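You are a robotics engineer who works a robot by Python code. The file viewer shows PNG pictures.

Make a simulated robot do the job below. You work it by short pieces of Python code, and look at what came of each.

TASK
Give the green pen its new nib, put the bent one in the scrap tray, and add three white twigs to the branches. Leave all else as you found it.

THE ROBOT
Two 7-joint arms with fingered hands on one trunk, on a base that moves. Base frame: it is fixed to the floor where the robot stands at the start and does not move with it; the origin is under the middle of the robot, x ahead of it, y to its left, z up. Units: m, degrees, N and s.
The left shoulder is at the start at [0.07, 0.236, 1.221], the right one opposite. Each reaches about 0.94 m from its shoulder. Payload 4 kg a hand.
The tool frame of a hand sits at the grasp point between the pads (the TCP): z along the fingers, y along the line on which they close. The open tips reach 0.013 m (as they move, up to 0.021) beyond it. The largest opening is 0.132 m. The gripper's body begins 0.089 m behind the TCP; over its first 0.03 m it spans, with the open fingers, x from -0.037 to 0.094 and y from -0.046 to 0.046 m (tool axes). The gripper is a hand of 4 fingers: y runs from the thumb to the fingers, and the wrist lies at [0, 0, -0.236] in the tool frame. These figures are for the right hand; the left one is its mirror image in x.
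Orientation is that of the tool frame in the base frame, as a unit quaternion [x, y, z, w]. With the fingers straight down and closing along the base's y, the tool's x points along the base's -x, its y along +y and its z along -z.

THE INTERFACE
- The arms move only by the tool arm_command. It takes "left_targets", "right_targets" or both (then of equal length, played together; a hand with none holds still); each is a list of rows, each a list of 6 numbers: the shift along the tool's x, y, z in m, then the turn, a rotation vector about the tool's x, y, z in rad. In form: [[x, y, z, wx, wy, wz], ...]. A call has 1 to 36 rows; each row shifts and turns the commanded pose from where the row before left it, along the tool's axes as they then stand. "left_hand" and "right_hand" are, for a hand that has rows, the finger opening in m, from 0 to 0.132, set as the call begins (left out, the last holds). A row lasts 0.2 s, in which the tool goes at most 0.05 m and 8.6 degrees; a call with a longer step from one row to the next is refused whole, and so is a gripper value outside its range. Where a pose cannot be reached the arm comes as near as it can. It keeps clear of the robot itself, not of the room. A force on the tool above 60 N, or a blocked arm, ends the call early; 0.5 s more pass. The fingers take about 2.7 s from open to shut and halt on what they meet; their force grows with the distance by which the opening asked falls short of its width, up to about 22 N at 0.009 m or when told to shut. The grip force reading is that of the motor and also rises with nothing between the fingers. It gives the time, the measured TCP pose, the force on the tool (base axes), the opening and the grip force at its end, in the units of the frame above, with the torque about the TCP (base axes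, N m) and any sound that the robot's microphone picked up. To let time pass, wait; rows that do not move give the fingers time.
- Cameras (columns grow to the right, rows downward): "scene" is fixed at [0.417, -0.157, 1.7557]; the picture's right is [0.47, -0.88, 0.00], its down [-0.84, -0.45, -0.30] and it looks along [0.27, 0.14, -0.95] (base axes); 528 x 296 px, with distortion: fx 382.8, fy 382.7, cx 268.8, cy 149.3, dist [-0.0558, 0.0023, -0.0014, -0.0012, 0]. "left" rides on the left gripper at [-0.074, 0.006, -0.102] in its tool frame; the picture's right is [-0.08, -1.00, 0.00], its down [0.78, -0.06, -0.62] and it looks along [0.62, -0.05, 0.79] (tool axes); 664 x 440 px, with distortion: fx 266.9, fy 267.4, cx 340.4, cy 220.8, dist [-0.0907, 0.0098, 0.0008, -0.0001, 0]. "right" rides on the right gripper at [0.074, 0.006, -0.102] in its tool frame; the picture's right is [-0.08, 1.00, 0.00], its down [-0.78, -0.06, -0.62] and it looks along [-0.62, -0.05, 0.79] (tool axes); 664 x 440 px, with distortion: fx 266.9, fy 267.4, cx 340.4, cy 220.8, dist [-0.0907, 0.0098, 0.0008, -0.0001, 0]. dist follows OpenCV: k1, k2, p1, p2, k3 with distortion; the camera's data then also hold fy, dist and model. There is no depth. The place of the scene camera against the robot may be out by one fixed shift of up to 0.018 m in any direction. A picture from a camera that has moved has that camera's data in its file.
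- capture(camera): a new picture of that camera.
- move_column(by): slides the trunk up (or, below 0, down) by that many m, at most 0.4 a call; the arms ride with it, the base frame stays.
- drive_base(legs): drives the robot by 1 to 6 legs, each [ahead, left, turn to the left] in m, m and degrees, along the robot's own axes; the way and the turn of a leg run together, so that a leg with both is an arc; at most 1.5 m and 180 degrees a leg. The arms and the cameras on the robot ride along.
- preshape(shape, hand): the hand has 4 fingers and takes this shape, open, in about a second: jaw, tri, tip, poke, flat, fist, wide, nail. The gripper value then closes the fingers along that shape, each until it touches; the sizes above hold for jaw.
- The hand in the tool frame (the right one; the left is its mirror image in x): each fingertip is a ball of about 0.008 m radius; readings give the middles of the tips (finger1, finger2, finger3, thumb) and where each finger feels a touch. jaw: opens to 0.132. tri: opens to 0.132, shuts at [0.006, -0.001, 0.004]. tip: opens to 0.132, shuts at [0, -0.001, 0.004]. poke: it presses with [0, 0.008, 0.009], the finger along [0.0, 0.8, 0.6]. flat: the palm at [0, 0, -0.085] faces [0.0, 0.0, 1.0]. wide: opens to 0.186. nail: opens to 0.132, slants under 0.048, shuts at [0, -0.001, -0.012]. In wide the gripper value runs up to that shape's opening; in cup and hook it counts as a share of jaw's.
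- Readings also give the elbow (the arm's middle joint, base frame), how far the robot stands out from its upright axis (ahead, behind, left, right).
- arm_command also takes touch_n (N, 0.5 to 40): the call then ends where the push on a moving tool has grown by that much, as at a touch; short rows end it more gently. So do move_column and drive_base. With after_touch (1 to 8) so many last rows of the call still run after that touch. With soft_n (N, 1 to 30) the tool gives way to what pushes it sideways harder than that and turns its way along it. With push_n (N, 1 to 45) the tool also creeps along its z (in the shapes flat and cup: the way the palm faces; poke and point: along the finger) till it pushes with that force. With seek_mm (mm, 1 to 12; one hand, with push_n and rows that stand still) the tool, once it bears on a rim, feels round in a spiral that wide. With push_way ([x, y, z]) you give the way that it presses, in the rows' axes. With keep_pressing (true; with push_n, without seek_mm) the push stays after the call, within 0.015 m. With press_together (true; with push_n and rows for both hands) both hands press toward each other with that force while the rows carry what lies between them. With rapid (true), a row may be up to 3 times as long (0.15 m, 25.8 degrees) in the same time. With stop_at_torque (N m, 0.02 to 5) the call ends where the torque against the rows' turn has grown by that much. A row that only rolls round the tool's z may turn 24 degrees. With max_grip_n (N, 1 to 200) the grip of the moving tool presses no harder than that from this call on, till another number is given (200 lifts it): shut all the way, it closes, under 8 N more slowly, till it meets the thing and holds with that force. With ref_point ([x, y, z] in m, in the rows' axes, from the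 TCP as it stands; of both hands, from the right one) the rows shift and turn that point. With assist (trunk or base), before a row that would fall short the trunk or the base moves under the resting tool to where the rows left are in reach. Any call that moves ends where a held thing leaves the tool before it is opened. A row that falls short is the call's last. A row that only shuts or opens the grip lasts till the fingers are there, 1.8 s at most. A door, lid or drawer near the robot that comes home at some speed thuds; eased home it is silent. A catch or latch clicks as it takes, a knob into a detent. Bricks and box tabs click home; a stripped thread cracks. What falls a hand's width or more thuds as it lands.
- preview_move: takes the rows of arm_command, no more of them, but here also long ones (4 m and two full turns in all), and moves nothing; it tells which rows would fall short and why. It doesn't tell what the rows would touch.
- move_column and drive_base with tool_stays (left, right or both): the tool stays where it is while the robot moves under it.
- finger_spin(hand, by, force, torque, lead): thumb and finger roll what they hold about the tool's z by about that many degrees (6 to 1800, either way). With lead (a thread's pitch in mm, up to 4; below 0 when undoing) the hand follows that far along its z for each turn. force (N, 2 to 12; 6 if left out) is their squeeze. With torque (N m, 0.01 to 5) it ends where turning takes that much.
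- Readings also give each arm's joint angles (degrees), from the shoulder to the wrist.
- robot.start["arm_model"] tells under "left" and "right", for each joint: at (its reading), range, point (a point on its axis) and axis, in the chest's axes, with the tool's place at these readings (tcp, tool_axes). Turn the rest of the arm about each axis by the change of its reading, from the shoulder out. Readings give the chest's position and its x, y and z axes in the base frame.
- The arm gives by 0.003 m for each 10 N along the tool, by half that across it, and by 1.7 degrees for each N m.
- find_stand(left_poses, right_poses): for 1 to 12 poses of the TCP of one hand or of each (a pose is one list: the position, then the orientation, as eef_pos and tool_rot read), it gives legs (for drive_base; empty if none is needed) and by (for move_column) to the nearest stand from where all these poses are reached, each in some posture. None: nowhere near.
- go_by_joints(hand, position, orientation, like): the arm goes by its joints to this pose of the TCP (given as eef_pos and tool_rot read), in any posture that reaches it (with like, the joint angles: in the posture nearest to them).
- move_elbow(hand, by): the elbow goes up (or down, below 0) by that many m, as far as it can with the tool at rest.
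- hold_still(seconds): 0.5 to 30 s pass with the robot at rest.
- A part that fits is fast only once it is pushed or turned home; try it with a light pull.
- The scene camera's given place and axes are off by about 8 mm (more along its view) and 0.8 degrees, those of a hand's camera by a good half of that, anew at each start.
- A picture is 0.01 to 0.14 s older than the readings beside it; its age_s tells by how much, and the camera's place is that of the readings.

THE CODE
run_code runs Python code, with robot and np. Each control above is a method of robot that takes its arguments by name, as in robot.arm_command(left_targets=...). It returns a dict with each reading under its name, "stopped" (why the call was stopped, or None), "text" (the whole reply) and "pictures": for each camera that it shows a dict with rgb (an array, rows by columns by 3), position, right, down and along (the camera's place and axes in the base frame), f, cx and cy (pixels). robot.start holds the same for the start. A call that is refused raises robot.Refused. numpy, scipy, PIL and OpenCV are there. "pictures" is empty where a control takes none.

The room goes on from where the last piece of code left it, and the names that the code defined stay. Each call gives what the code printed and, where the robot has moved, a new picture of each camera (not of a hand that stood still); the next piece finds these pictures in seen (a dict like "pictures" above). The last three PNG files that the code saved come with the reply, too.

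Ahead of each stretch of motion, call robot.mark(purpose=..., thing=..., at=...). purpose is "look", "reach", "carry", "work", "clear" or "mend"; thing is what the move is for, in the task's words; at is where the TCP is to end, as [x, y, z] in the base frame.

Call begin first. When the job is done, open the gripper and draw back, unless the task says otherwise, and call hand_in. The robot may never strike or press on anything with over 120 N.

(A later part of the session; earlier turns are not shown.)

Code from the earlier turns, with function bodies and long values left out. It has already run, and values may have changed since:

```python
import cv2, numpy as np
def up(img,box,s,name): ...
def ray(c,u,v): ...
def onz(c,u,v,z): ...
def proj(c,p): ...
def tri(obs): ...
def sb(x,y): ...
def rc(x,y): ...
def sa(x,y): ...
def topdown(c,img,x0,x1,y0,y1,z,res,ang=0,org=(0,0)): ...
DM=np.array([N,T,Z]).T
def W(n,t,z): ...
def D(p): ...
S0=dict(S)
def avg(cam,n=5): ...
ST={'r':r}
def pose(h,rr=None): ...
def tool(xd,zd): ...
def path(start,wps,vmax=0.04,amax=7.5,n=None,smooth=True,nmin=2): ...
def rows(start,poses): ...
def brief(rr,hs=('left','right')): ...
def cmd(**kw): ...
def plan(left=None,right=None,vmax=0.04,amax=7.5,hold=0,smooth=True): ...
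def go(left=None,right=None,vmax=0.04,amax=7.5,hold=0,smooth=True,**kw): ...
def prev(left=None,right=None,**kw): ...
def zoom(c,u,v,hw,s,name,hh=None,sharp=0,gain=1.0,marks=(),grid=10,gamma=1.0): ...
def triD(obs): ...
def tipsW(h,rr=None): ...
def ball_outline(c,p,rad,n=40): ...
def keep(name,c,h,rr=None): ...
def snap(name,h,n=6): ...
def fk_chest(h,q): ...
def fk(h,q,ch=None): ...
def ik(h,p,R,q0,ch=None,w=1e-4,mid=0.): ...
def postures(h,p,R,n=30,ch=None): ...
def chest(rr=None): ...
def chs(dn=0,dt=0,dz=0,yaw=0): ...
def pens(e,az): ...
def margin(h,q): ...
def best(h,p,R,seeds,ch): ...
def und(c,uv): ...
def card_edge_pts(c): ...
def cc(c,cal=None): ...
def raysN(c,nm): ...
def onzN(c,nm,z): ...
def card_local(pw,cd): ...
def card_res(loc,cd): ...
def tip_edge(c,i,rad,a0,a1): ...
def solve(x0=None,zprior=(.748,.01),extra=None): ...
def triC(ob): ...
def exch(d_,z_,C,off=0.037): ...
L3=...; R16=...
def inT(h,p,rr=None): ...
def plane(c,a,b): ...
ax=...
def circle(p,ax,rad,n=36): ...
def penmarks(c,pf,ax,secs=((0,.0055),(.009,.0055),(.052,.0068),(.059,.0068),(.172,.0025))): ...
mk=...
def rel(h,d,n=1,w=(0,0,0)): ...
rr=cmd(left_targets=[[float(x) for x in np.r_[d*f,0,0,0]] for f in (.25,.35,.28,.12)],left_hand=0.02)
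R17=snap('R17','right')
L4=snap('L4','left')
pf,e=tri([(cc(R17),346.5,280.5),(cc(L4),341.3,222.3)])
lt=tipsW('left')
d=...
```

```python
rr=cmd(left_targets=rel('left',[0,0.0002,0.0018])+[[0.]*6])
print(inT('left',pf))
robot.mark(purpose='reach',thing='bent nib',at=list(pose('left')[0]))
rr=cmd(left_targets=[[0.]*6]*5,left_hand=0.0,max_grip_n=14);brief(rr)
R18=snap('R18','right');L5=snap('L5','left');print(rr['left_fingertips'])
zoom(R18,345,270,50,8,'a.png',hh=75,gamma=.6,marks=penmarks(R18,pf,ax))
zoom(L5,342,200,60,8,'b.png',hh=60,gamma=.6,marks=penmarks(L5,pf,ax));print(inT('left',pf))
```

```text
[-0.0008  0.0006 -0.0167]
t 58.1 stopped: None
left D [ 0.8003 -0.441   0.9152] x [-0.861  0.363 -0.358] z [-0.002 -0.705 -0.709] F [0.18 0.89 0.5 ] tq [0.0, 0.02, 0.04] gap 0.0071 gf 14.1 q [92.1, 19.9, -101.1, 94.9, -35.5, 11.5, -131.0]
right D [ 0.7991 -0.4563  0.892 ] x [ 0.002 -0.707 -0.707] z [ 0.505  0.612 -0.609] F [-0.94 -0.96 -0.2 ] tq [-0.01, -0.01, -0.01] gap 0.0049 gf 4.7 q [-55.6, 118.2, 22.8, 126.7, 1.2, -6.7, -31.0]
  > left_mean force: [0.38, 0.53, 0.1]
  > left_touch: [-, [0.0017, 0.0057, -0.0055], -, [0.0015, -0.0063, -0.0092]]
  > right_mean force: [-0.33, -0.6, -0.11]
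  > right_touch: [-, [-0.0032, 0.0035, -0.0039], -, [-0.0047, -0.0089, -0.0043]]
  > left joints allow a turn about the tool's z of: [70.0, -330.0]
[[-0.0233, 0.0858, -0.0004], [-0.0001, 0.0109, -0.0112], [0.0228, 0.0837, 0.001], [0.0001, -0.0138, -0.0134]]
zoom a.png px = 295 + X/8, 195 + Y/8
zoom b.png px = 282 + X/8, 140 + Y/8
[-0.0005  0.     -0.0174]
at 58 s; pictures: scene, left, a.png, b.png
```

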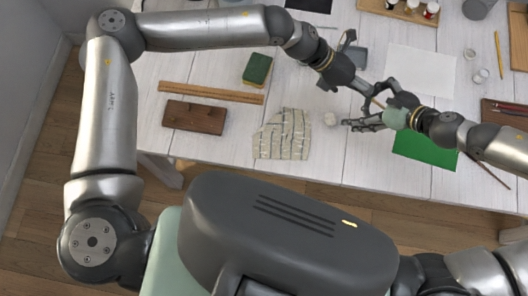

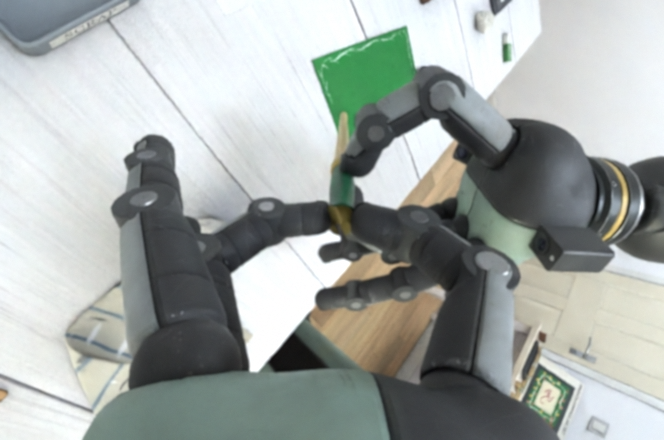

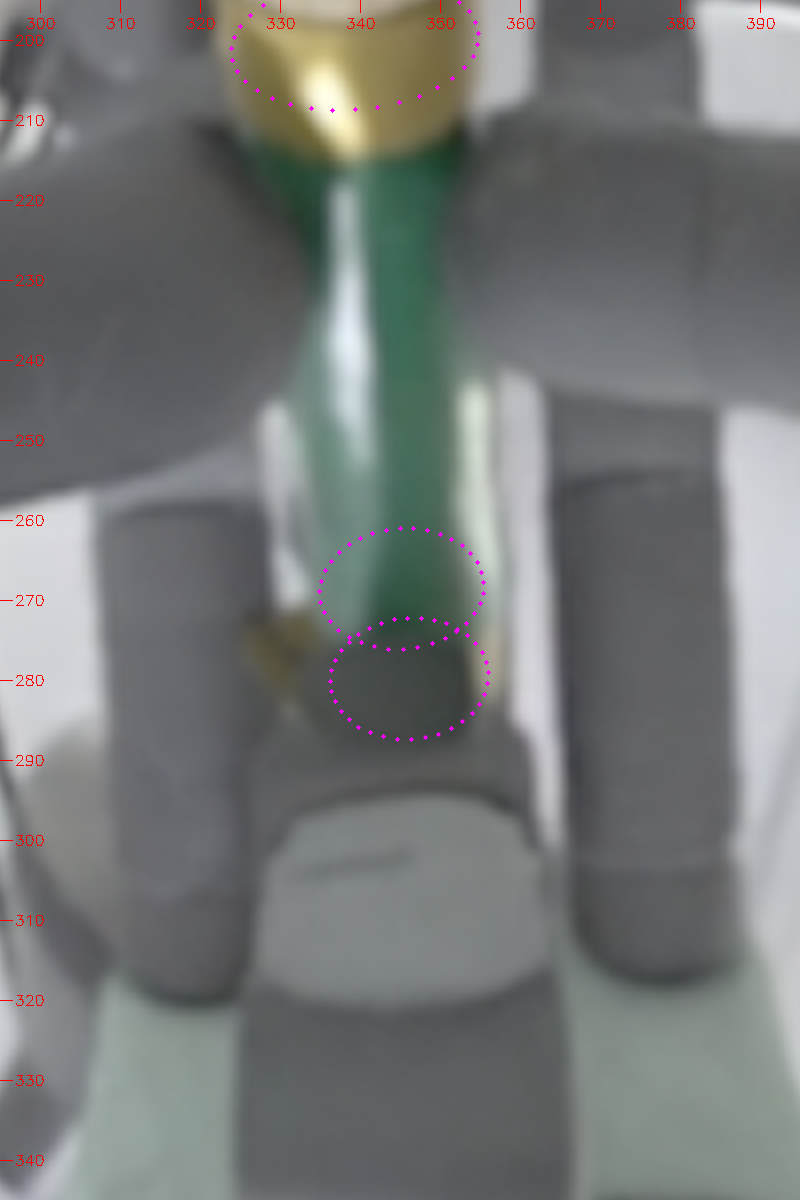

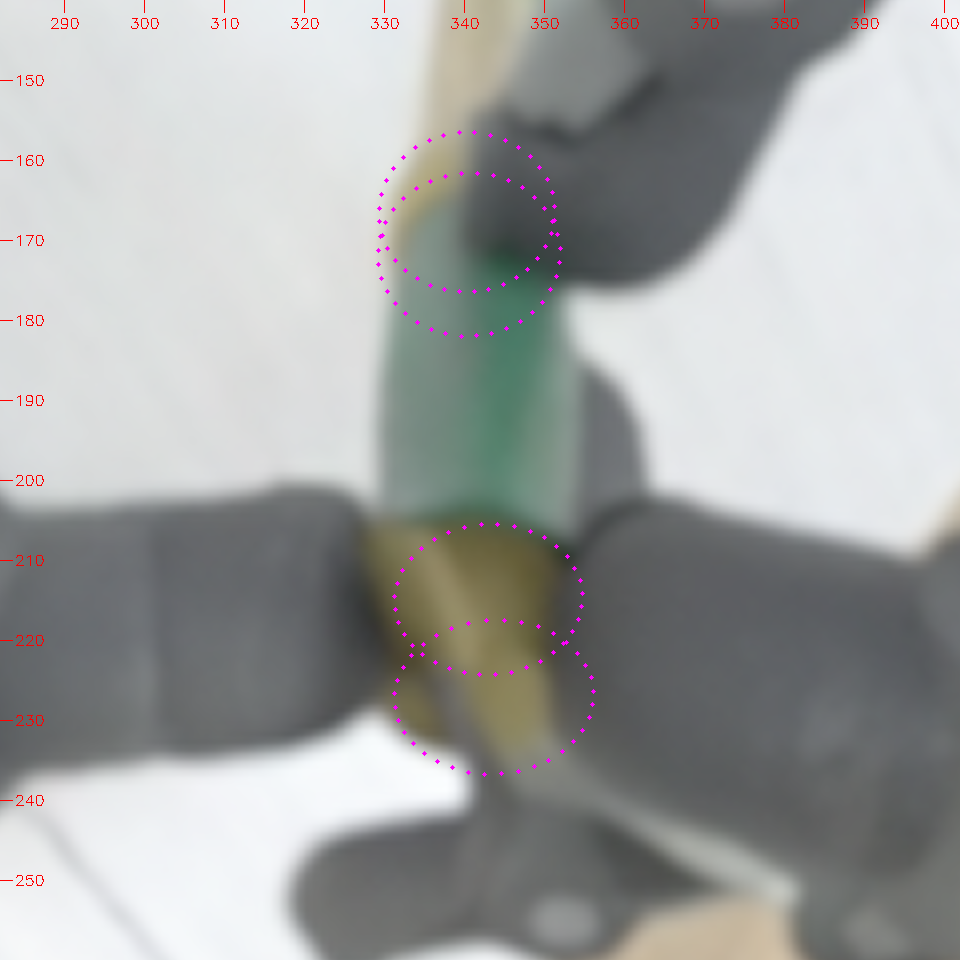

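```python
robot.mark(purpose='reach',thing='green pen',at=list(pose('right')[0]+pose('right')[1].apply([0.0225,-0.003,-0.008])))
rr=cmd(right_targets=[[0.]*6]*3+rel('right',[0.0225,-0.0035,-0.008],3),right_hand=0.03,max_grip_n=200);brief(rr)
if rr['stopped'] is None:
    ST['r']=robot.preshape(shape='jaw',hand='right');brief(ST['r'])
    rr=cmd(right_targets=[[0.]*6],right_hand=0.026)
    if rr['right_finger_gap']>0.032: rr=cmd(right_targets=[[0.]*6]*3)
    brief(rr);print(rr['right_fingertips'])
R19=snap('R19','right');L6=snap('L6','left')
zoom(R19,345,200,70,5,'a.png',hh=120,gamma=.6,grid=20)
zoom(L6,345,165,50,8,'b.png',hh=75,gamma=.6);
```

```text
t 61.0 stopped: None
left D [ 0.8001 -0.4413  0.9153] x [-0.861  0.363 -0.358] z [-0.002 -0.705 -0.709] F [ 0.85  0.35 -0.4 ] tq [0.0, 0.04, 0.0] gap 0.0069 gf 14.1 q [92.0, 19.9, -101.1, 94.9, -35.5, 11.6, -131.0]
right D [ 0.799  -0.4781  0.8836] x [ 0.002 -0.707 -0.707] z [ 0.505  0.612 -0.609] F [0.06 0.51 0.3 ] tq [0.03, 0.02, 0.02] gap 0.0304 gf 0.1 q [-54.8, 115.3, 20.5, 125.2, 1.3, -3.7, -34.0]
  > left_touch: [-, [0.0002, 0.0059, -0.004], -, [0.002, -0.0073, -0.0071]]
  > right joints allow a turn about the tool's z of: [200.0, -150.0]
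t 61.9 stopped: None
left D [ 0.8001 -0.4411  0.9153] x [-0.861  0.363 -0.358] z [-0.002 -0.705 -0.709] F [ 0.48 -0.47  0.  ] tq [0.04, -0.01, 0.01] gap 0.0069 gf 13.5 q [92.0, 19.9, -101.1, 94.9, -35.5, 11.6, -131.0]
right D [ 0.7991 -0.4779  0.8838] x [ 0.002 -0.707 -0.707] z [ 0.505  0.612 -0.609] F [ 0.06  0.51 -0.6 ] tq [0.01, -0.01, -0.01] gap 0.1312 gf 0.1 q [-54.8, 115.3, 20.5, 125.2, 1.2, -3.7, -34.0]
  > left_touch: [-, [-0.0005, 0.0067, -0.0038], -, [0.0022, -0.0075, -0.0066]]
t 64.6 stopped: None
left D [ 0.8001 -0.4412  0.9153] x [-0.861  0.363 -0.358] z [-0.002 -0.705 -0.709] F [-0.02 -1.04 -0.8 ] tq [0.02, -0.03, 0.04] gap 0.0069 gf 14.1 q [92.0, 19.9, -101.1, 94.9, -35.5, 11.6, -131.0]
right D [ 0.7991 -0.4779  0.8838] x [ 0.002 -0.707 -0.707] z [ 0.505  0.612 -0.609] F [0.5  0.26 0.5 ] tq [0.05, 0.01, 0.03] gap 0.0246 gf 0.1 q [-54.8, 115.3, 20.5, 125.2, 1.2, -3.7, -34.0]
  > left_mean force: [-0.01, 0.11, 0.04]
  > left_touch: [-, [-0.0002, 0.0057, -0.0034], -, [0.001, -0.0068, -0.0071]]
  > right_mean force: [0.19, 0.09, -0.2]
  > right joints allow a turn about the tool's z of: [200.0, -150.0]
[[0.0235, 0.0176, 0.0045], [-0.0003, 0.0177, 0.0053], [-0.023, 0.0178, 0.0048], [0.0005, -0.0201, 0.0019]]
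zoom a.png px = 275 + X/5, 80 + Y/5
zoom b.png px = 295 + X/8, 90 + Y/8
at 65 s; pictures: scene, right, a.png, b.png
```

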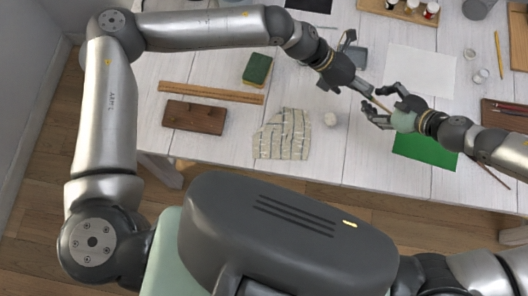

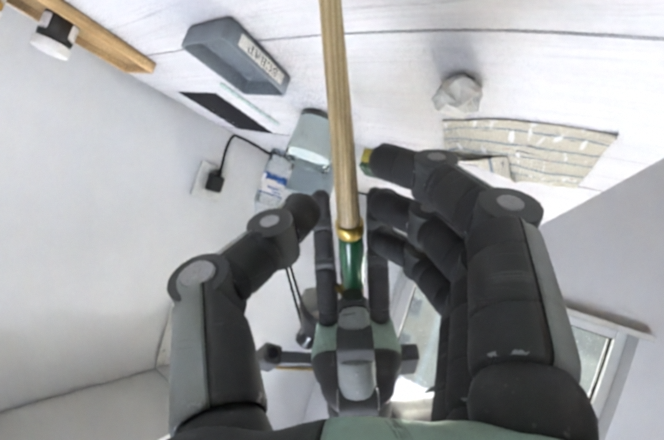

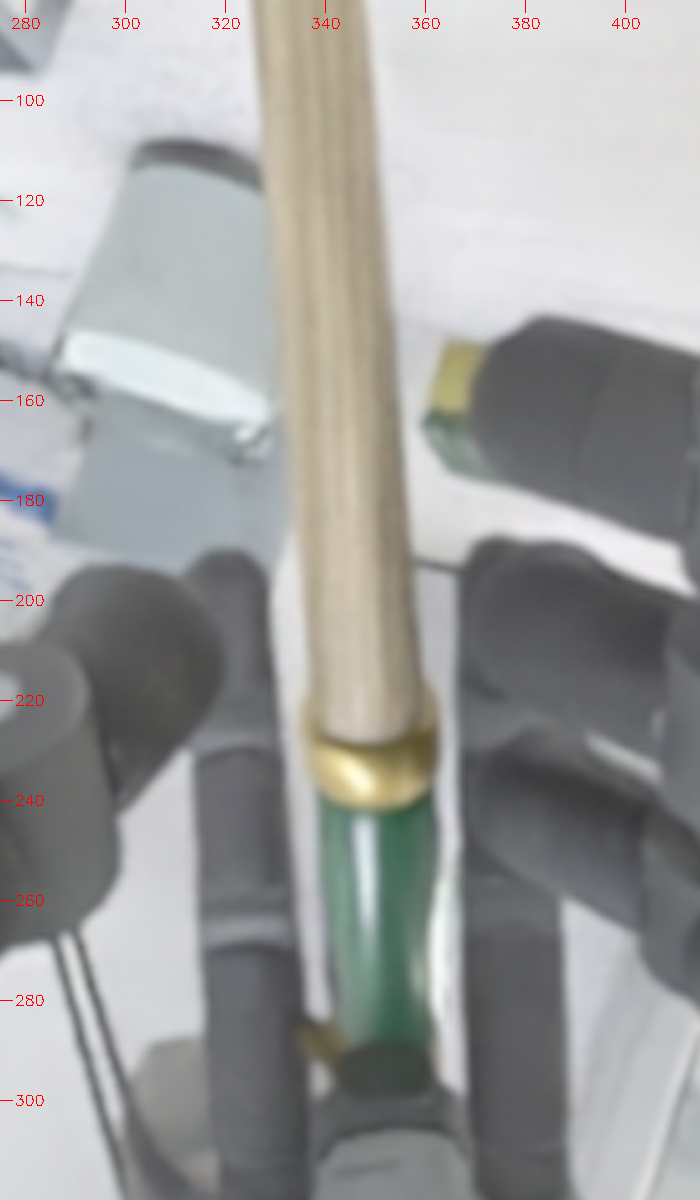

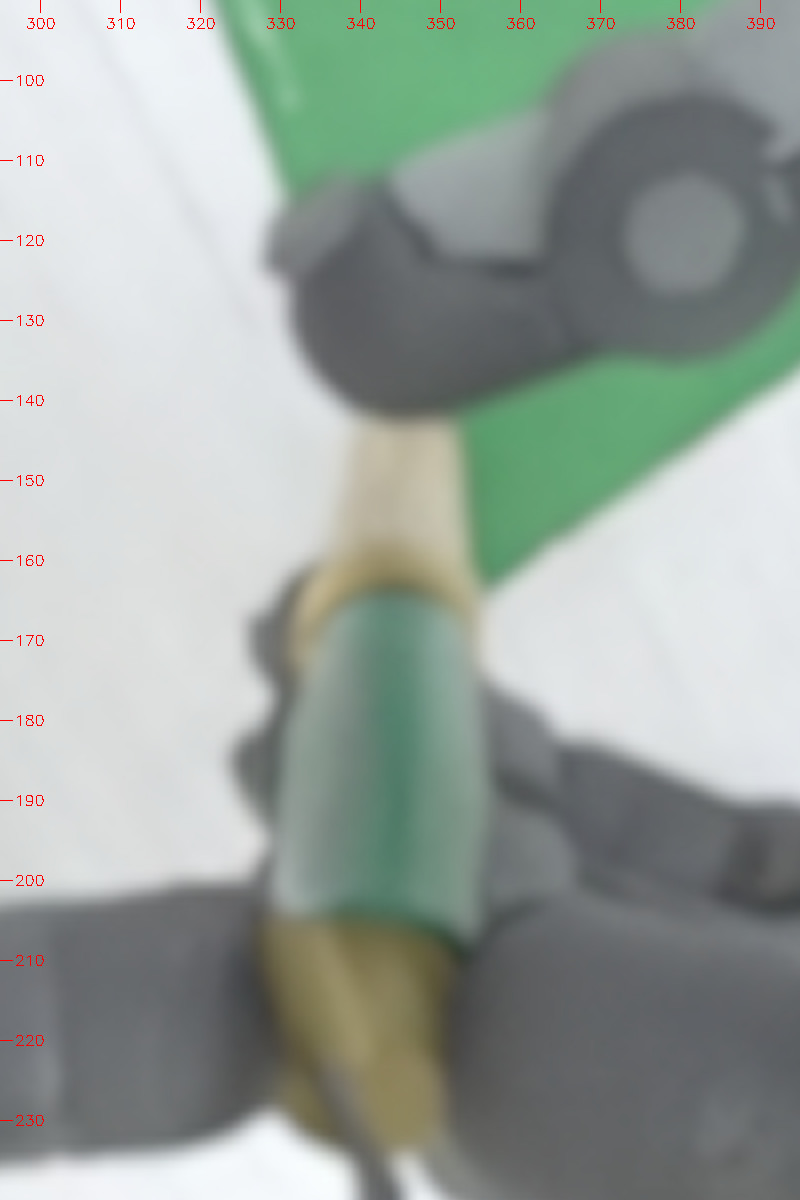

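```python
def axis2(cR,a1,a2,cL,b1,b2):
    cR=cc(cR);cL=cc(cL);n1=plane(cR,a1,a2);n2=plane(cL,b1,b2);ax=np.cross(n1,n2);ax/=np.linalg.norm(ax)
    o,R=pose('right');x=R.apply([1,0,0])
    if ax@x<0: ax=-ax
    p=np.linalg.solve(np.array([n1,n2,x]),[n1@cR['position'],n2@cL['position'],x@o]);return p,ax
p0,ax=axis2(R19,(336.8,80),(351.3,275),L6,(346,145),(341.8,200))
print(inT('right',p0),pose('right')[1].inv().apply(ax))
rt=tipsW('right')
mk=np.vstack([ball_outline(cc(L6),rt[i],.0077 if i<3 else .0099) for i in range(4)])
zoom(L6,345,165,50,8,'b.png',hh=75,gamma=.6,marks=mk)
mk=np.vstack([ball_outline(cc(R19),rt[i],.0077 if i<3 else .0099) for i in range(4)]+[proj(cc(R19),circle(p0+ax*s,ax,.0068)) for s in (-.0175,-.0095)])
zoom(R19,345,200,70,7,'a.png',hh=70,gamma=.6,grid=20,marks=mk);
```

```text
[0.     0.0008 0.0028] [ 0.999   0.0021 -0.0445]
zoom b.png px = 295 + X/8, 90 + Y/8
zoom a.png px = 275 + X/7, 130 + Y/7
at 65 s; pictures: b.png, a.png
```

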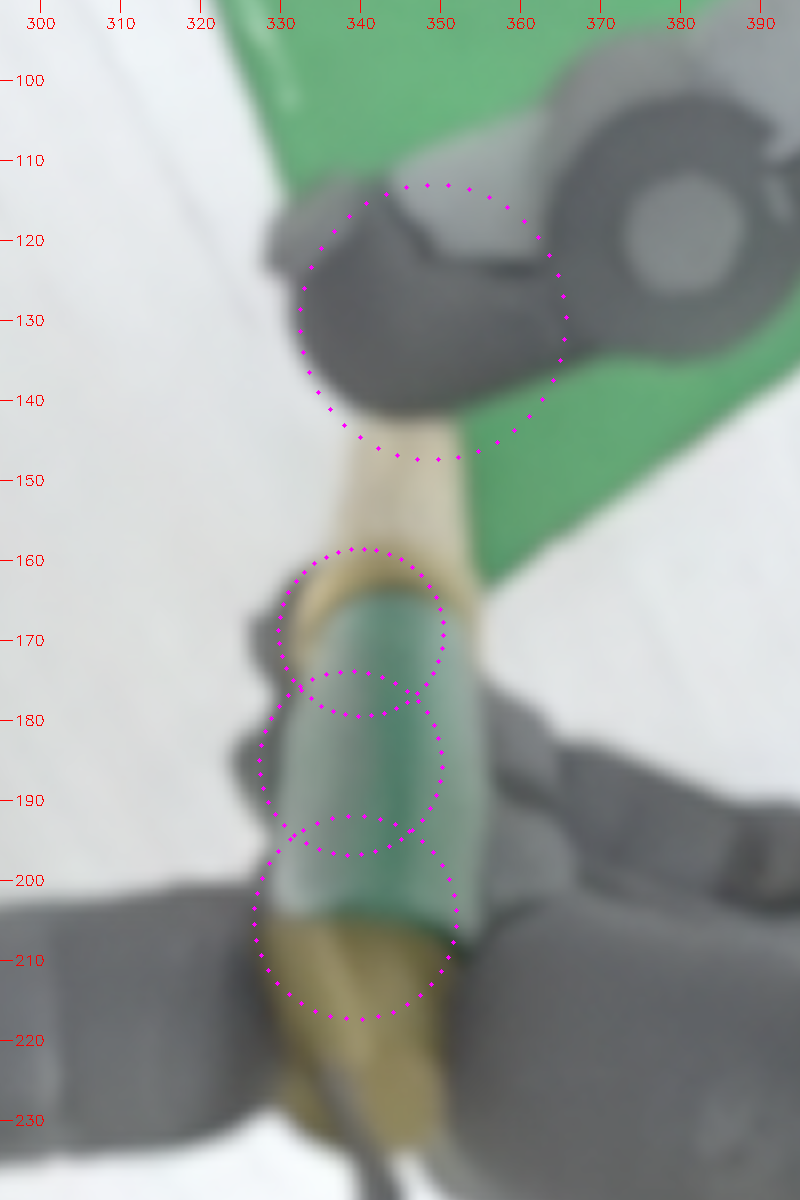

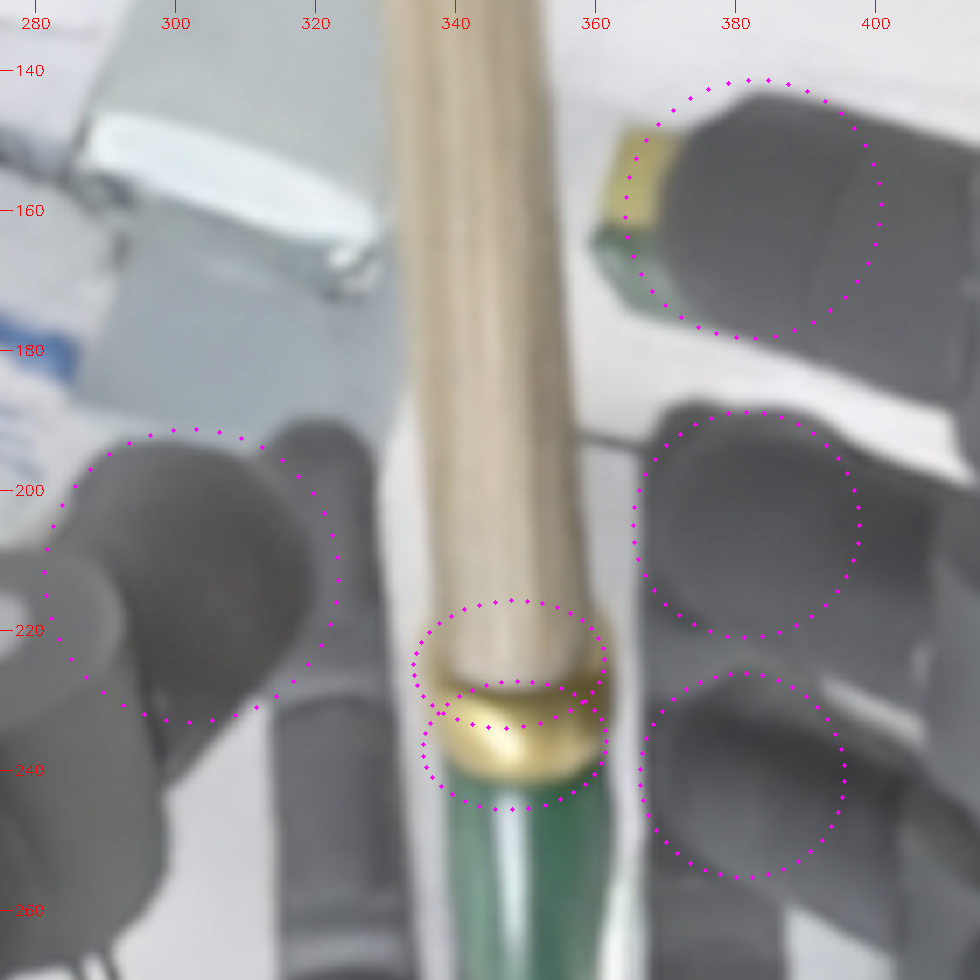

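```python
rr=cmd(right_targets=rel('right',[0,0.0015,-0.0017],1,(0,0.0445,0))+[[0.]*6])
print(inT('right',p0),pose('right')[1].inv().apply(ax))
rr=cmd(right_targets=[[0.]*6]*6,right_hand=0.0,max_grip_n=200);brief(rr);print(rr['right_fingertips'])
R20=snap('R20','right');L7=snap('L7','left')
zoom(R20,345,200,70,5,'a.png',hh=120,gamma=.6,grid=20)
zoom(L7,345,175,50,8,'b.png',hh=75,gamma=.6);
```

```text
[-0.0014 -0.0004  0.005 ] [1.     0.0024 0.0031]
t 67.5 stopped: None
left D [ 0.7999 -0.4413  0.9156] x [-0.862  0.361 -0.357] z [-0.002 -0.706 -0.708] F [-0.47 -0.16  1.  ] tq [0.0, -0.03, -0.01] gap 0.0063 gf 13.9 q [92.0, 20.0, -101.0, 94.9, -35.5, 11.6, -131.0]
right D [ 0.797  -0.4797  0.8839] x [-0.021 -0.735 -0.677] z [ 0.505  0.577 -0.642] F [0.85 0.04 0.5 ] tq [-0.01, 0.04, -0.03] gap 0.0085 gf 22.1 q [-53.2, 116.6, 20.5, 126.4, -1.5, -6.1, -31.8]
  > left_mean force: [0.12, -0.15, 0.03]
  > left_touch: [-, [0.0002, 0.0044, -0.005], -, [-0.0001, -0.0081, -0.0063]]
  > right_mean force: [0.12, -0.08, 0.02]
  > right_touch: [[0.0233, 0.0027, 0.0043], [-0.0003, 0.0051, 0.0033], [-0.0247, 0.0073, 0.0029], [0.0003, -0.0056, 0.0024]]
  > right joints allow a turn about the tool's z of: [200.0, -150.0]
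[[0.0231, 0.0084, 0.0043], [-0.0003, 0.0097, 0.0056], [-0.023, 0.0117, 0.0053], [-0.0004, -0.0124, 0.0028]]
zoom a.png px = 275 + X/5, 80 + Y/5
zoom b.png px = 295 + X/8, 100 + Y/8
at 68 s; pictures: scene, right, a.png, b.png
```

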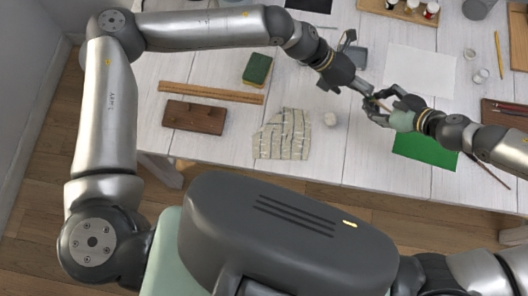

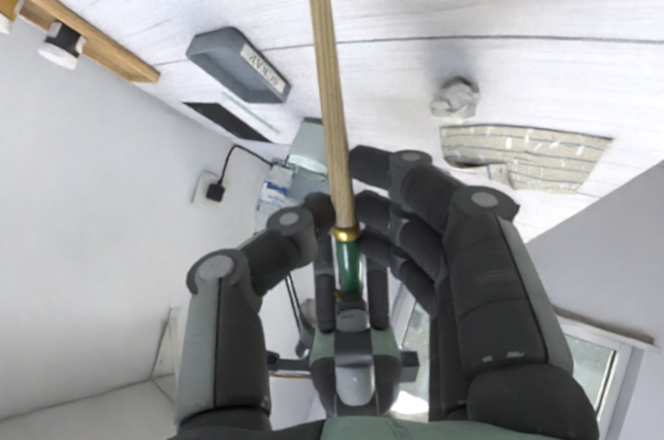

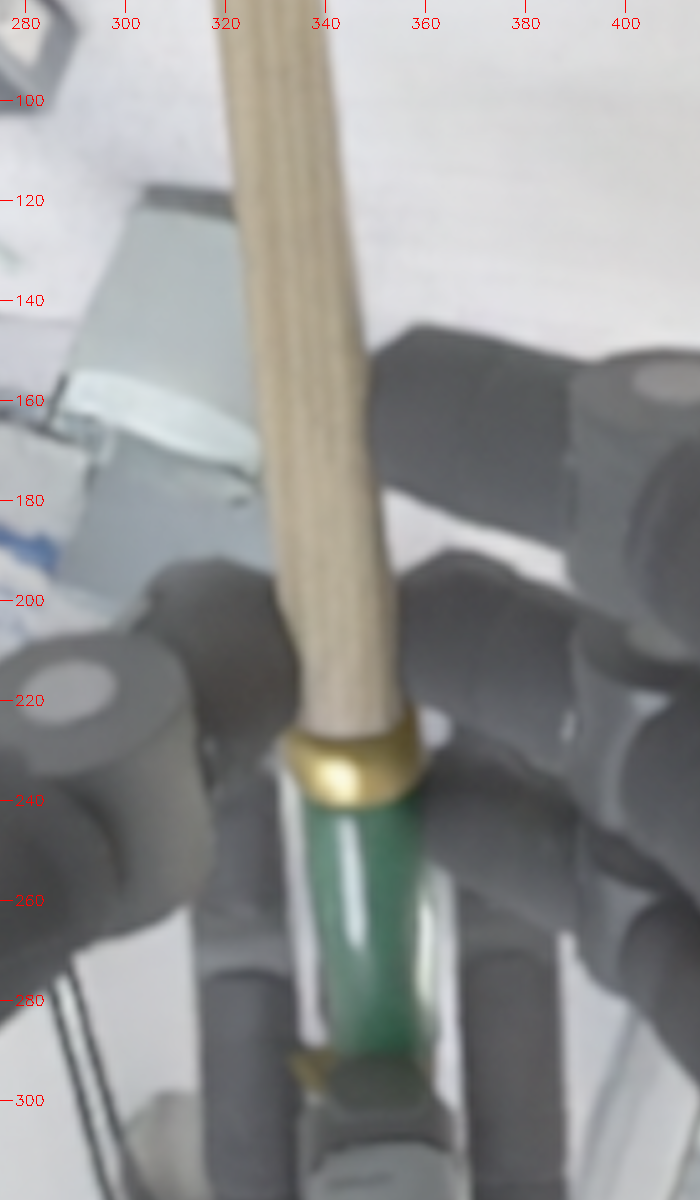

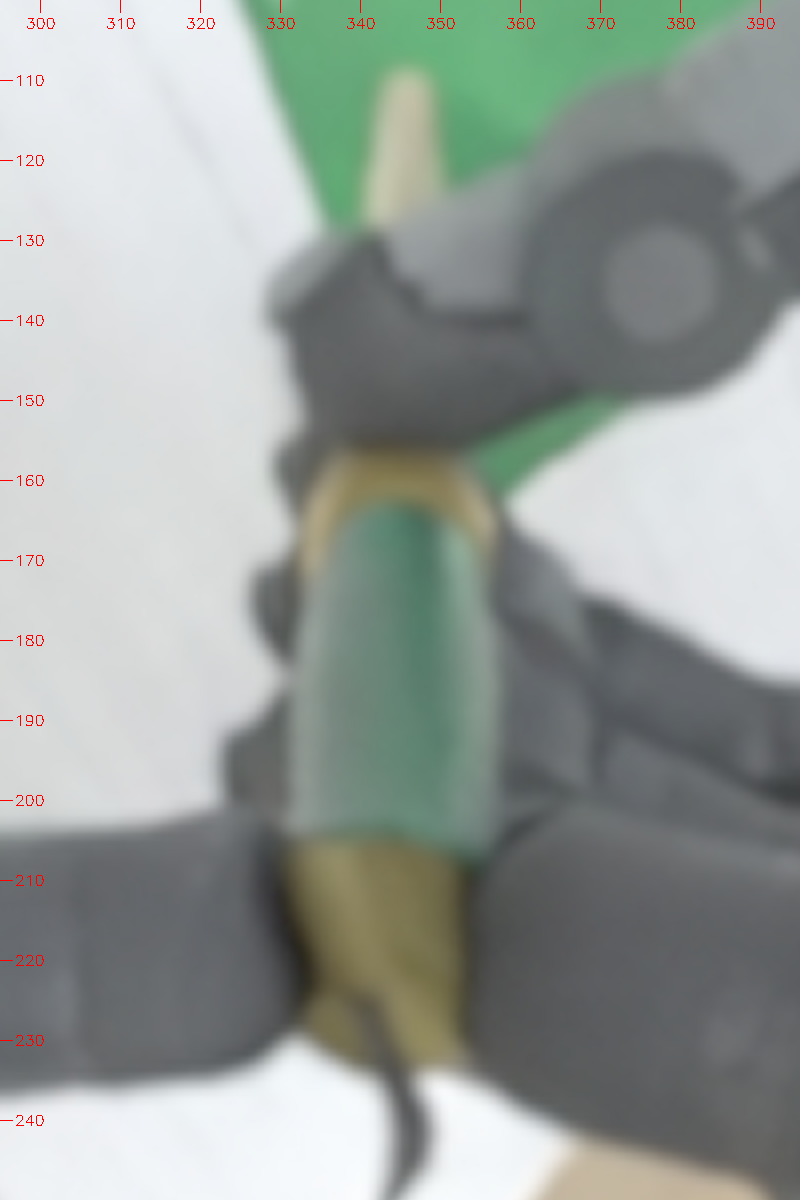

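```python
p0,ax=axis2(R20,(328.5,80),(350.5,275),L7,(345.8,112),(344,200))
print(inT('right',p0),pose('right')[1].inv().apply(ax))
dl=-pose('left')[1].inv().apply(ax);print(dl)
robot.mark(purpose='work',thing='bent nib',at=list(pose('left')[0]-ax*0.016))
rr=cmd(left_targets=[[float(x) for x in np.r_[dl*s,0,0,0]] for s in (0,.001,.001,.001,.001,.001,.001,.002,.002,.003,.003)],left_hand=0.0,max_grip_n=20,touch_n=12);brief(rr);print(rr['left_fingertips'])
R21=snap('R21','right');L8=snap('L8','left')
zoom(R21,350,290,45,10,'a.png',hh=55,gamma=.6)
zoom(L8,345,205,45,10,'b.png',hh=60,gamma=.6);
```

```text
[-0.     -0.002   0.0047] [ 0.9993 -0.0229  0.0282]
[ 0.028   0.0177 -0.9995]
t 70.2 stopped: None
left D [ 0.7987 -0.4283  0.9286] x [-0.862  0.361 -0.357] z [-0.002 -0.705 -0.709] F [ 0.41 -0.34  0.  ] tq [-0.02, 0.01, 0.02] gap 0.0044 gf 9.2 q [93.2, 21.9, -100.5, 96.5, -36.3, 12.4, -130.6]
right D [ 0.7969 -0.4797  0.884 ] x [-0.022 -0.734 -0.679] z [ 0.504  0.578 -0.641] F [0.44 0.38 0.6 ] tq [0.0, -0.04, 0.03] gap 0.0084 gf 22.1 q [-53.2, 116.5, 20.5, 126.4, -1.5, -6.0, -31.9]
  > left_touch: [-, [0.0007, 0.0039, -0.0122], -, [0.001, -0.0071, -0.0119]]
  > right_touch: [[0.0227, 0.0035, 0.0033], [0.0005, 0.0054, 0.0028], [-0.0247, 0.0059, 0.0026], [-0.0003, -0.0061, 0.002]]
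  > left joints allow a turn about the tool's z of: [70.0, -320.0]
  > heard: pop
[[-0.0228, 0.085, 0.0008], [-0.0002, 0.008, -0.0114], [0.0232, 0.0771, 0.0042], [-0.0002, -0.0142, -0.0116]]
zoom a.png px = 305 + X/10, 235 + Y/10
zoom b.png px = 300 + X/10, 145 + Y/10
at 70 s; pictures: scene, left, a.png, b.png
```

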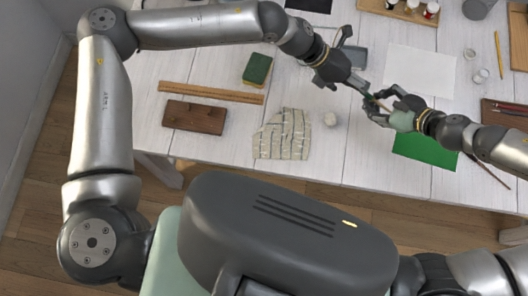

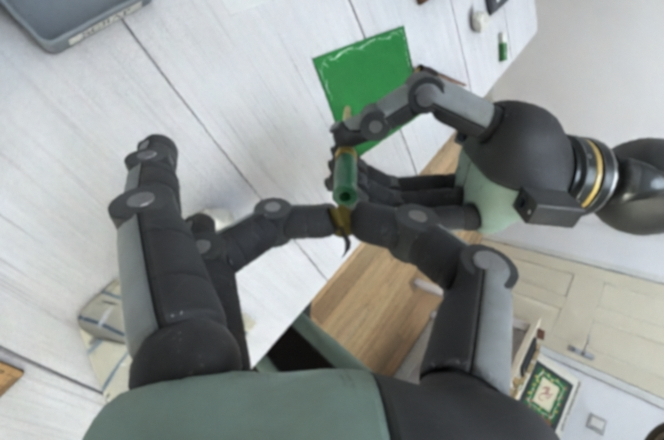

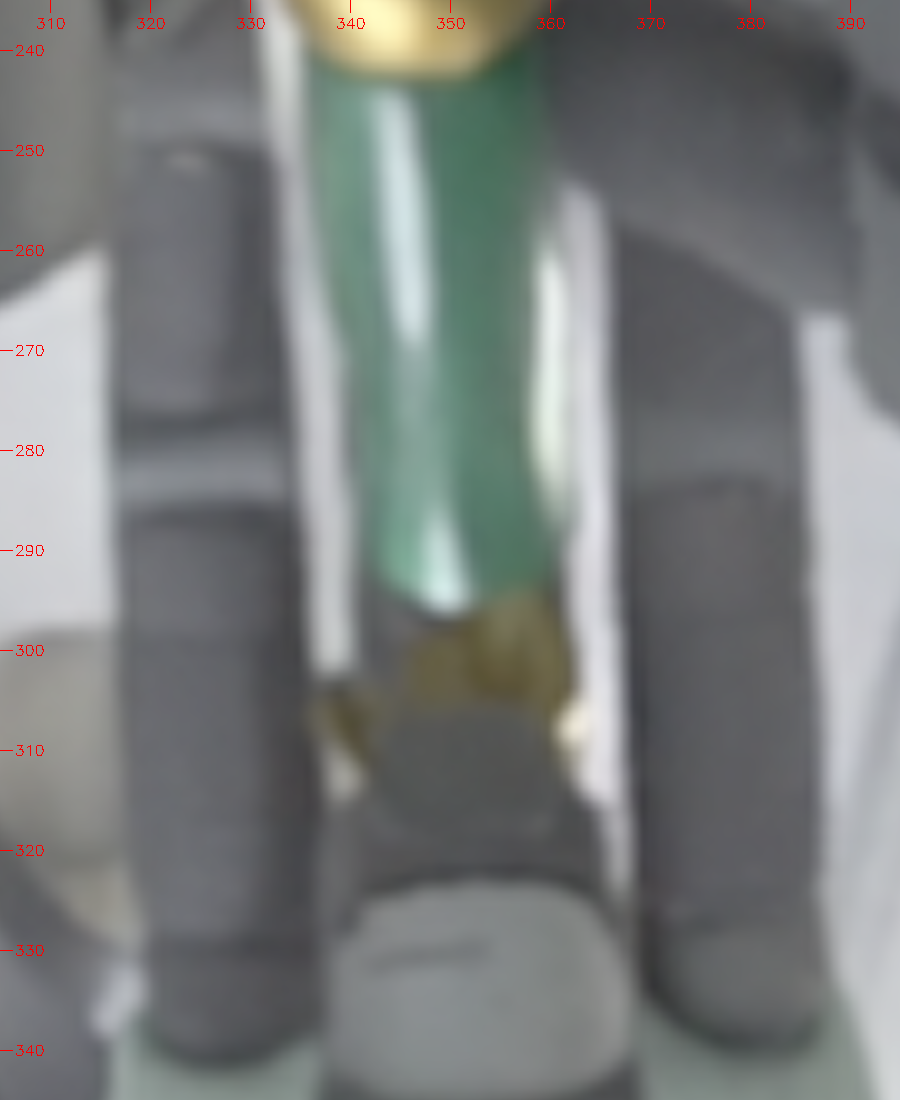

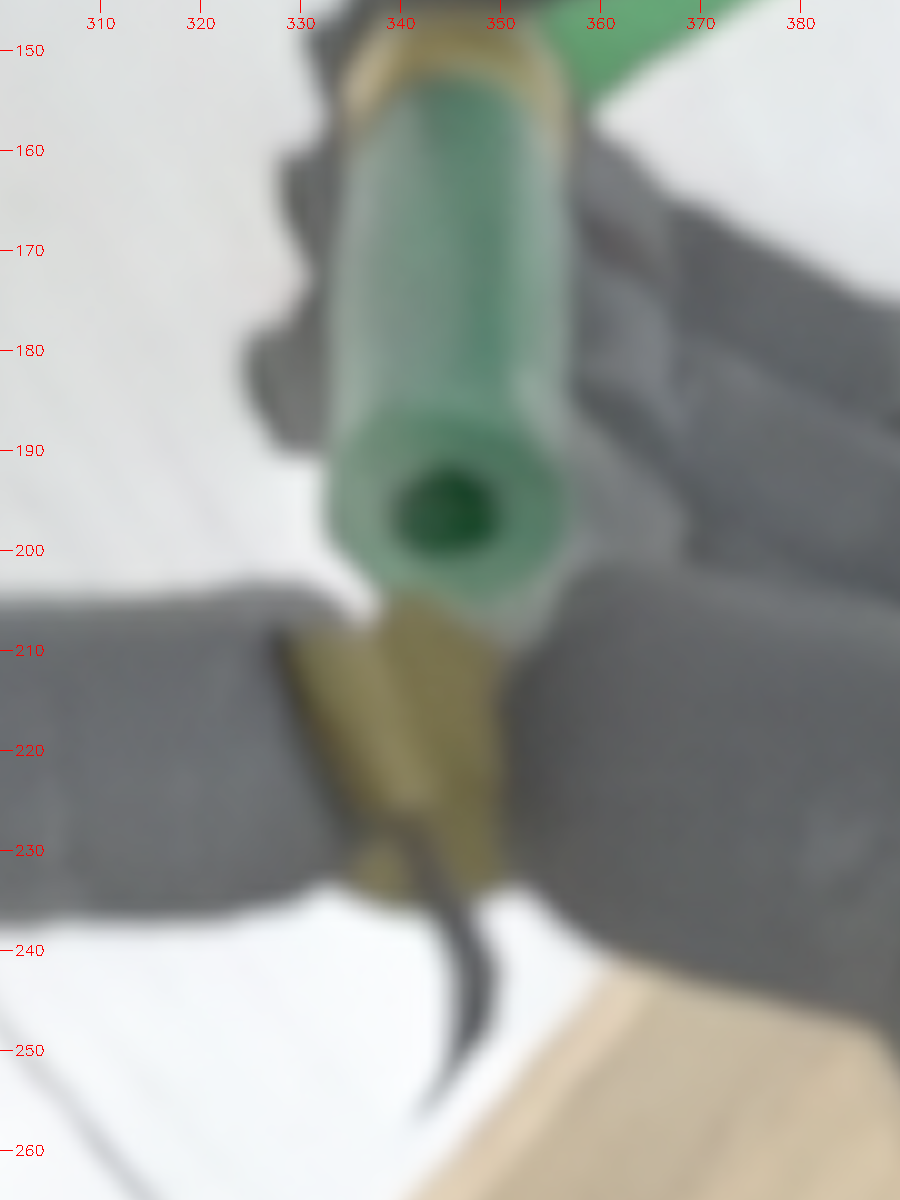

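```python
zoom(R21,238,65,65,9,'a.png',hh=50,gamma=.8)
zoom(S0,333,55,45,13,'b.png',hh=28,sharp=1)
zoom(L3,90,40,90,7,'c.png',hh=40);
```

```text
zoom a.png px = 173 + X/9, 15 + Y/9
zoom b.png px = 288 + X/13, 27 + Y/13
zoom c.png px = 0 + X/7, 0 + Y/7
at 70 s; pictures: a.png, b.png, c.png
```

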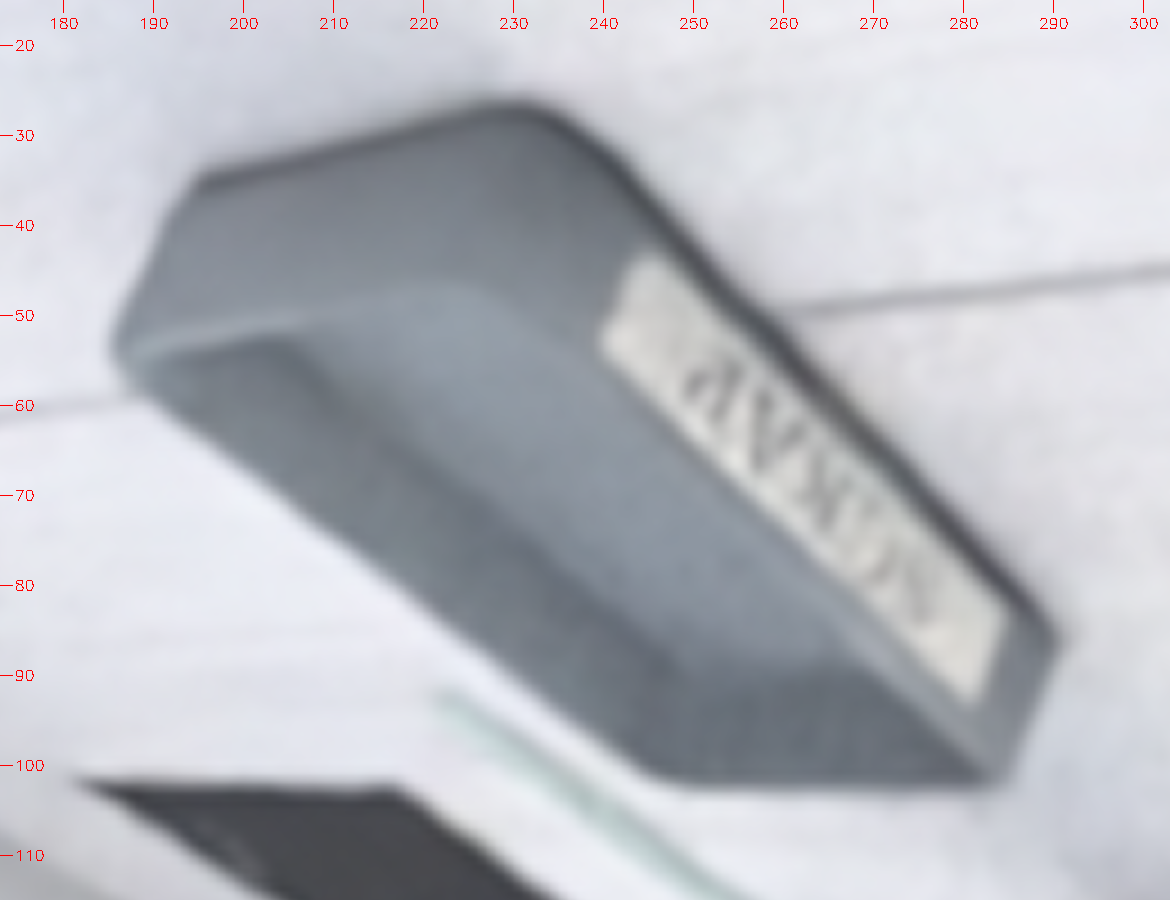

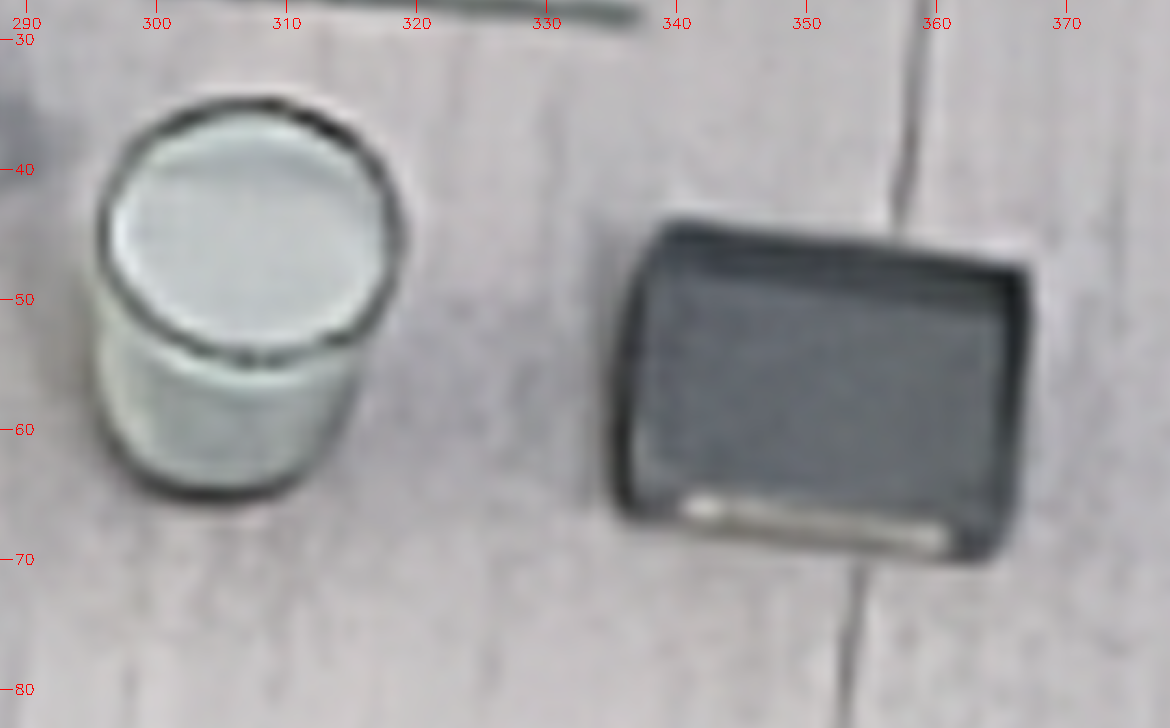

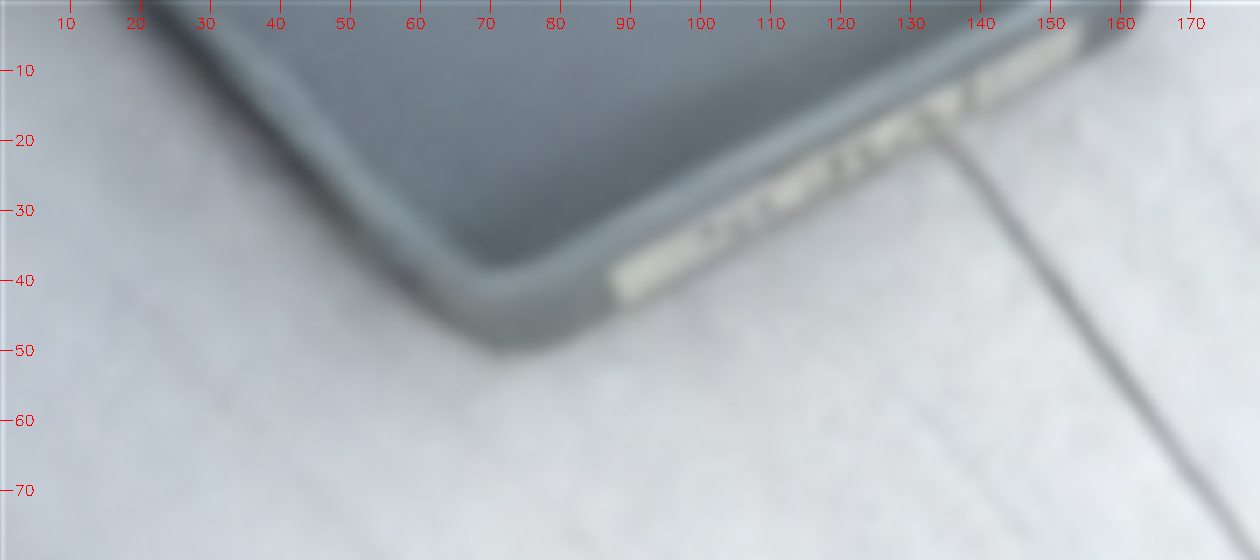

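```python
for n_,a,b in [('far right',(185.5,55),(367,47.5)),('far left',(246,102),(339,44)),('near left',(284,102),(336.5,63)),('near right',(224,47.5),(365.5,66.5))]:
    print(n_,triC([('R21',*a),('S0',*b)]))
print('glass',triC([('R20',313,160),('S0',307.3,44.7)]),D(onz(cc(S0),305.5,57,.75)))
ch=chest()
for tl,az,ya in [(22,-25,0),(28,-25,0),(28,-25,10),(28,-25,-15)]:
    z=np.array([np.sin(np.radians(tl))*np.cos(np.radians(az)),np.sin(np.radians(tl))*np.sin(np.radians(az)),-np.cos(np.radians(tl))])
    y=np.array([np.cos(np.radians(ya)),np.sin(np.radians(ya)),0]);x=np.cross(y,z)
    Rt=tool(x,z);pt=W(0.985,-0.417,0.79)+Rt.apply([0,0,0.012])
    print(tl,az,ya,ik('left',pt,Rt,np.array(ST['r']['left_joint angles']),mid=.01))
```

```text
far right (array([ 1.0247, -0.4661,  0.771 ]), array([0.0016, 0.0016]))
far left (array([ 1.0217, -0.3822,  0.771 ]), array([0.002, 0.002]))
near left (array([ 0.9582, -0.3828,  0.7697]), array([0.0029, 0.0029]))
near right (array([ 0.9605, -0.4679,  0.7712]), array([0.0023, 0.0023]))
glass (array([ 0.9745, -0.2862,  0.802 ]), array([0.0046, 0.0046])) [ 0.9707 -0.2892  0.75  ]
22 -25 0 (array([  97.3098,  -19.9532, -146.    ,   51.1298,  -28.5653,   15.416 ,
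       -171.    ]), np.float64(0.30244875009235317))
28 -25 0 (array([  97.2888,  -19.2594, -146.    ,   53.596 ,  -27.023 ,    9.4316,
       -171.    ]), np.float64(0.19235159081241246))
28 -25 10 (array([  93.3895,  -19.2752, -142.8968,   45.9172,  -30.5078,   13.3698,
       -171.    ]), np.float64(0.0002609667598046938))
28 -25 -15 (array([ 101.9459,  -20.6717, -146.    ,   63.0739,  -29.2709,    1.3162,
       -171.    ]), np.float64(0.6445288274690737))
at 70 s; pictures: none, as the robot has not moved
```

```python
HP=np.array([[0,-.018,-.012,.01],[0,-.04,-.02,.012],[0,-.062,-.05,.015],[0,-.04,-.095,.026],[0,.014,-.011,.009],[0,.036,-.017,.011],[0,.058,-.04,.012],[0,.04,-.09,.016]]+[[s*.023,y,z,r_] for s in(-1,1) for y,z,r_ in((.078,.005,.01),(.1,-.008,.01),(.085,-.04,.013),(.04,-.09,.016))]+[[-.08,0,-.105,.025],[0,0,-.12,.05],[0,0,-.18,.05],[0,0,-.236,.06]])
def clear_tray(p,R):
    q=(p+R.apply(HP[:,:3]))@DM;rd=HP[:,3]
    dg=np.hypot(np.maximum(np.hypot(q[:,0]-.972,q[:,1]+.288)-.036,0),np.maximum(q[:,2]-.825,0))-rd
    dtb=q[:,2]-.75-rd
    ex=np.maximum(np.abs(q[:,0]-.991)-.032,np.abs(q[:,1]+.425)-.0425)
    dt=np.hypot(ex,np.maximum(q[:,2]-.771,0))-rd
    return dg.min(),dt.min(),dtb.min()
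res=[]
qs=np.array(ST['r']['left_joint angles'])
for tl in (30,38,45):
  for az in (-40,-25,-10):
    for ya in (10,25,40):
        z=np.array([np.sin(np.radians(tl))*np.cos(np.radians(az)),np.sin(np.radians(tl))*np.sin(np.radians(az)),-np.cos(np.radians(tl))])
        y=np.array([np.cos(np.radians(ya)),np.sin(np.radians(ya)),0]);Rt=tool(np.cross(y,z),z);pt=W(0.99,-0.43,0.797)+Rt.apply([0,0,0.012])
        q,e=ik('left',pt,Rt,qs,mid=.01)
        if e<.01: print(tl,az,ya,q.round(),round(margin('left',q)),np.round(clear_tray(pt,Rt),3))
```

```text
30 -40 10 [  93.  -16. -141.   45.  -24.   16. -171.] 1 [0.049 0.011 0.03 ]
30 -40 25 [  90.  -14. -133.   44.  -30.   14. -165.] 7 [0.041 0.014 0.026]
30 -40 40 [  88.  -13. -127.   42.  -34.   11. -157.] 10 [0.034 0.009 0.017]
30 -25 10 [  93.  -20. -142.   44.  -31.   12. -171.] 1 [0.059 0.007 0.026]
30 -25 25 [  90.  -18. -132.   42.  -37.    8. -166.] 5 [0.049 0.01  0.03 ]
30 -25 40 [  88.  -17. -126.   40.  -41.    4. -158.] 6 [0.03  0.013 0.026]
38 -40 10 [  93.  -10. -137.   55.  -19.    3. -171.] 1 [0.039 0.008 0.028]
38 -40 25 [  90.   -8. -130.   55.  -23.    1. -164.] 8 [0.03  0.012 0.027]
38 -40 40 [  88.   -7. -125.   54.  -26.   -0. -157.] 15 [0.025 0.01  0.016]
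38 -25 10 [  93.  -15. -136.   54.  -29.   -4. -171.] 1 [0.05  0.003 0.023]
38 -25 25 [  90.  -12. -128.   53.  -32.   -7. -163.] 9 [0.041 0.007 0.028]
38 -25 40 [  88.  -10. -123.   53.  -35.  -10. -156.] 13 [0.024 0.012 0.027]
38 -10 25 [  88.  -19. -127.   45.  -43.  -11. -166.] 4 [0.045 0.002 0.023]
38 -10 40 [  85.  -17. -120.   44.  -45.  -15. -157.] 6 [0.024 0.007 0.028]
45 -40 10 [  92.   -6. -136.   61.  -13.   -6. -171.] 1 [0.029 0.006 0.026]
45 -40 25 [  90.   -4. -130.   61.  -16.   -7. -164.] 8 [0.022 0.011 0.027]
45 -40 40 [  87.   -3. -125.   60.  -18.   -8. -157.] 15 [0.017 0.011 0.016]
45 -25 10 [  92.  -11. -134.   60.  -24.  -15. -170.] 2 [0.042 0.    0.021]
45 -25 25 [  89.   -9. -128.   60.  -26.  -17. -161.] 11 [0.033 0.005 0.026]
45 -25 40 [  87.   -7. -123.   60.  -28.  -19. -154.] 16 [0.019 0.011 0.027]
45 -10 10 [  90.  -19. -135.   53.  -37.  -17. -171.] 1 [ 0.061 -0.005  0.016]
45 -10 25 [  87.  -16. -125.   52.  -40.  -23. -163.] 7 [ 0.038 -0.     0.021]
45 -10 40 [  84.  -14. -120.   52.  -40.  -26. -154.] 9 [0.017 0.006 0.026]
at 70 s; pictures: none, as the robot has not moved
```

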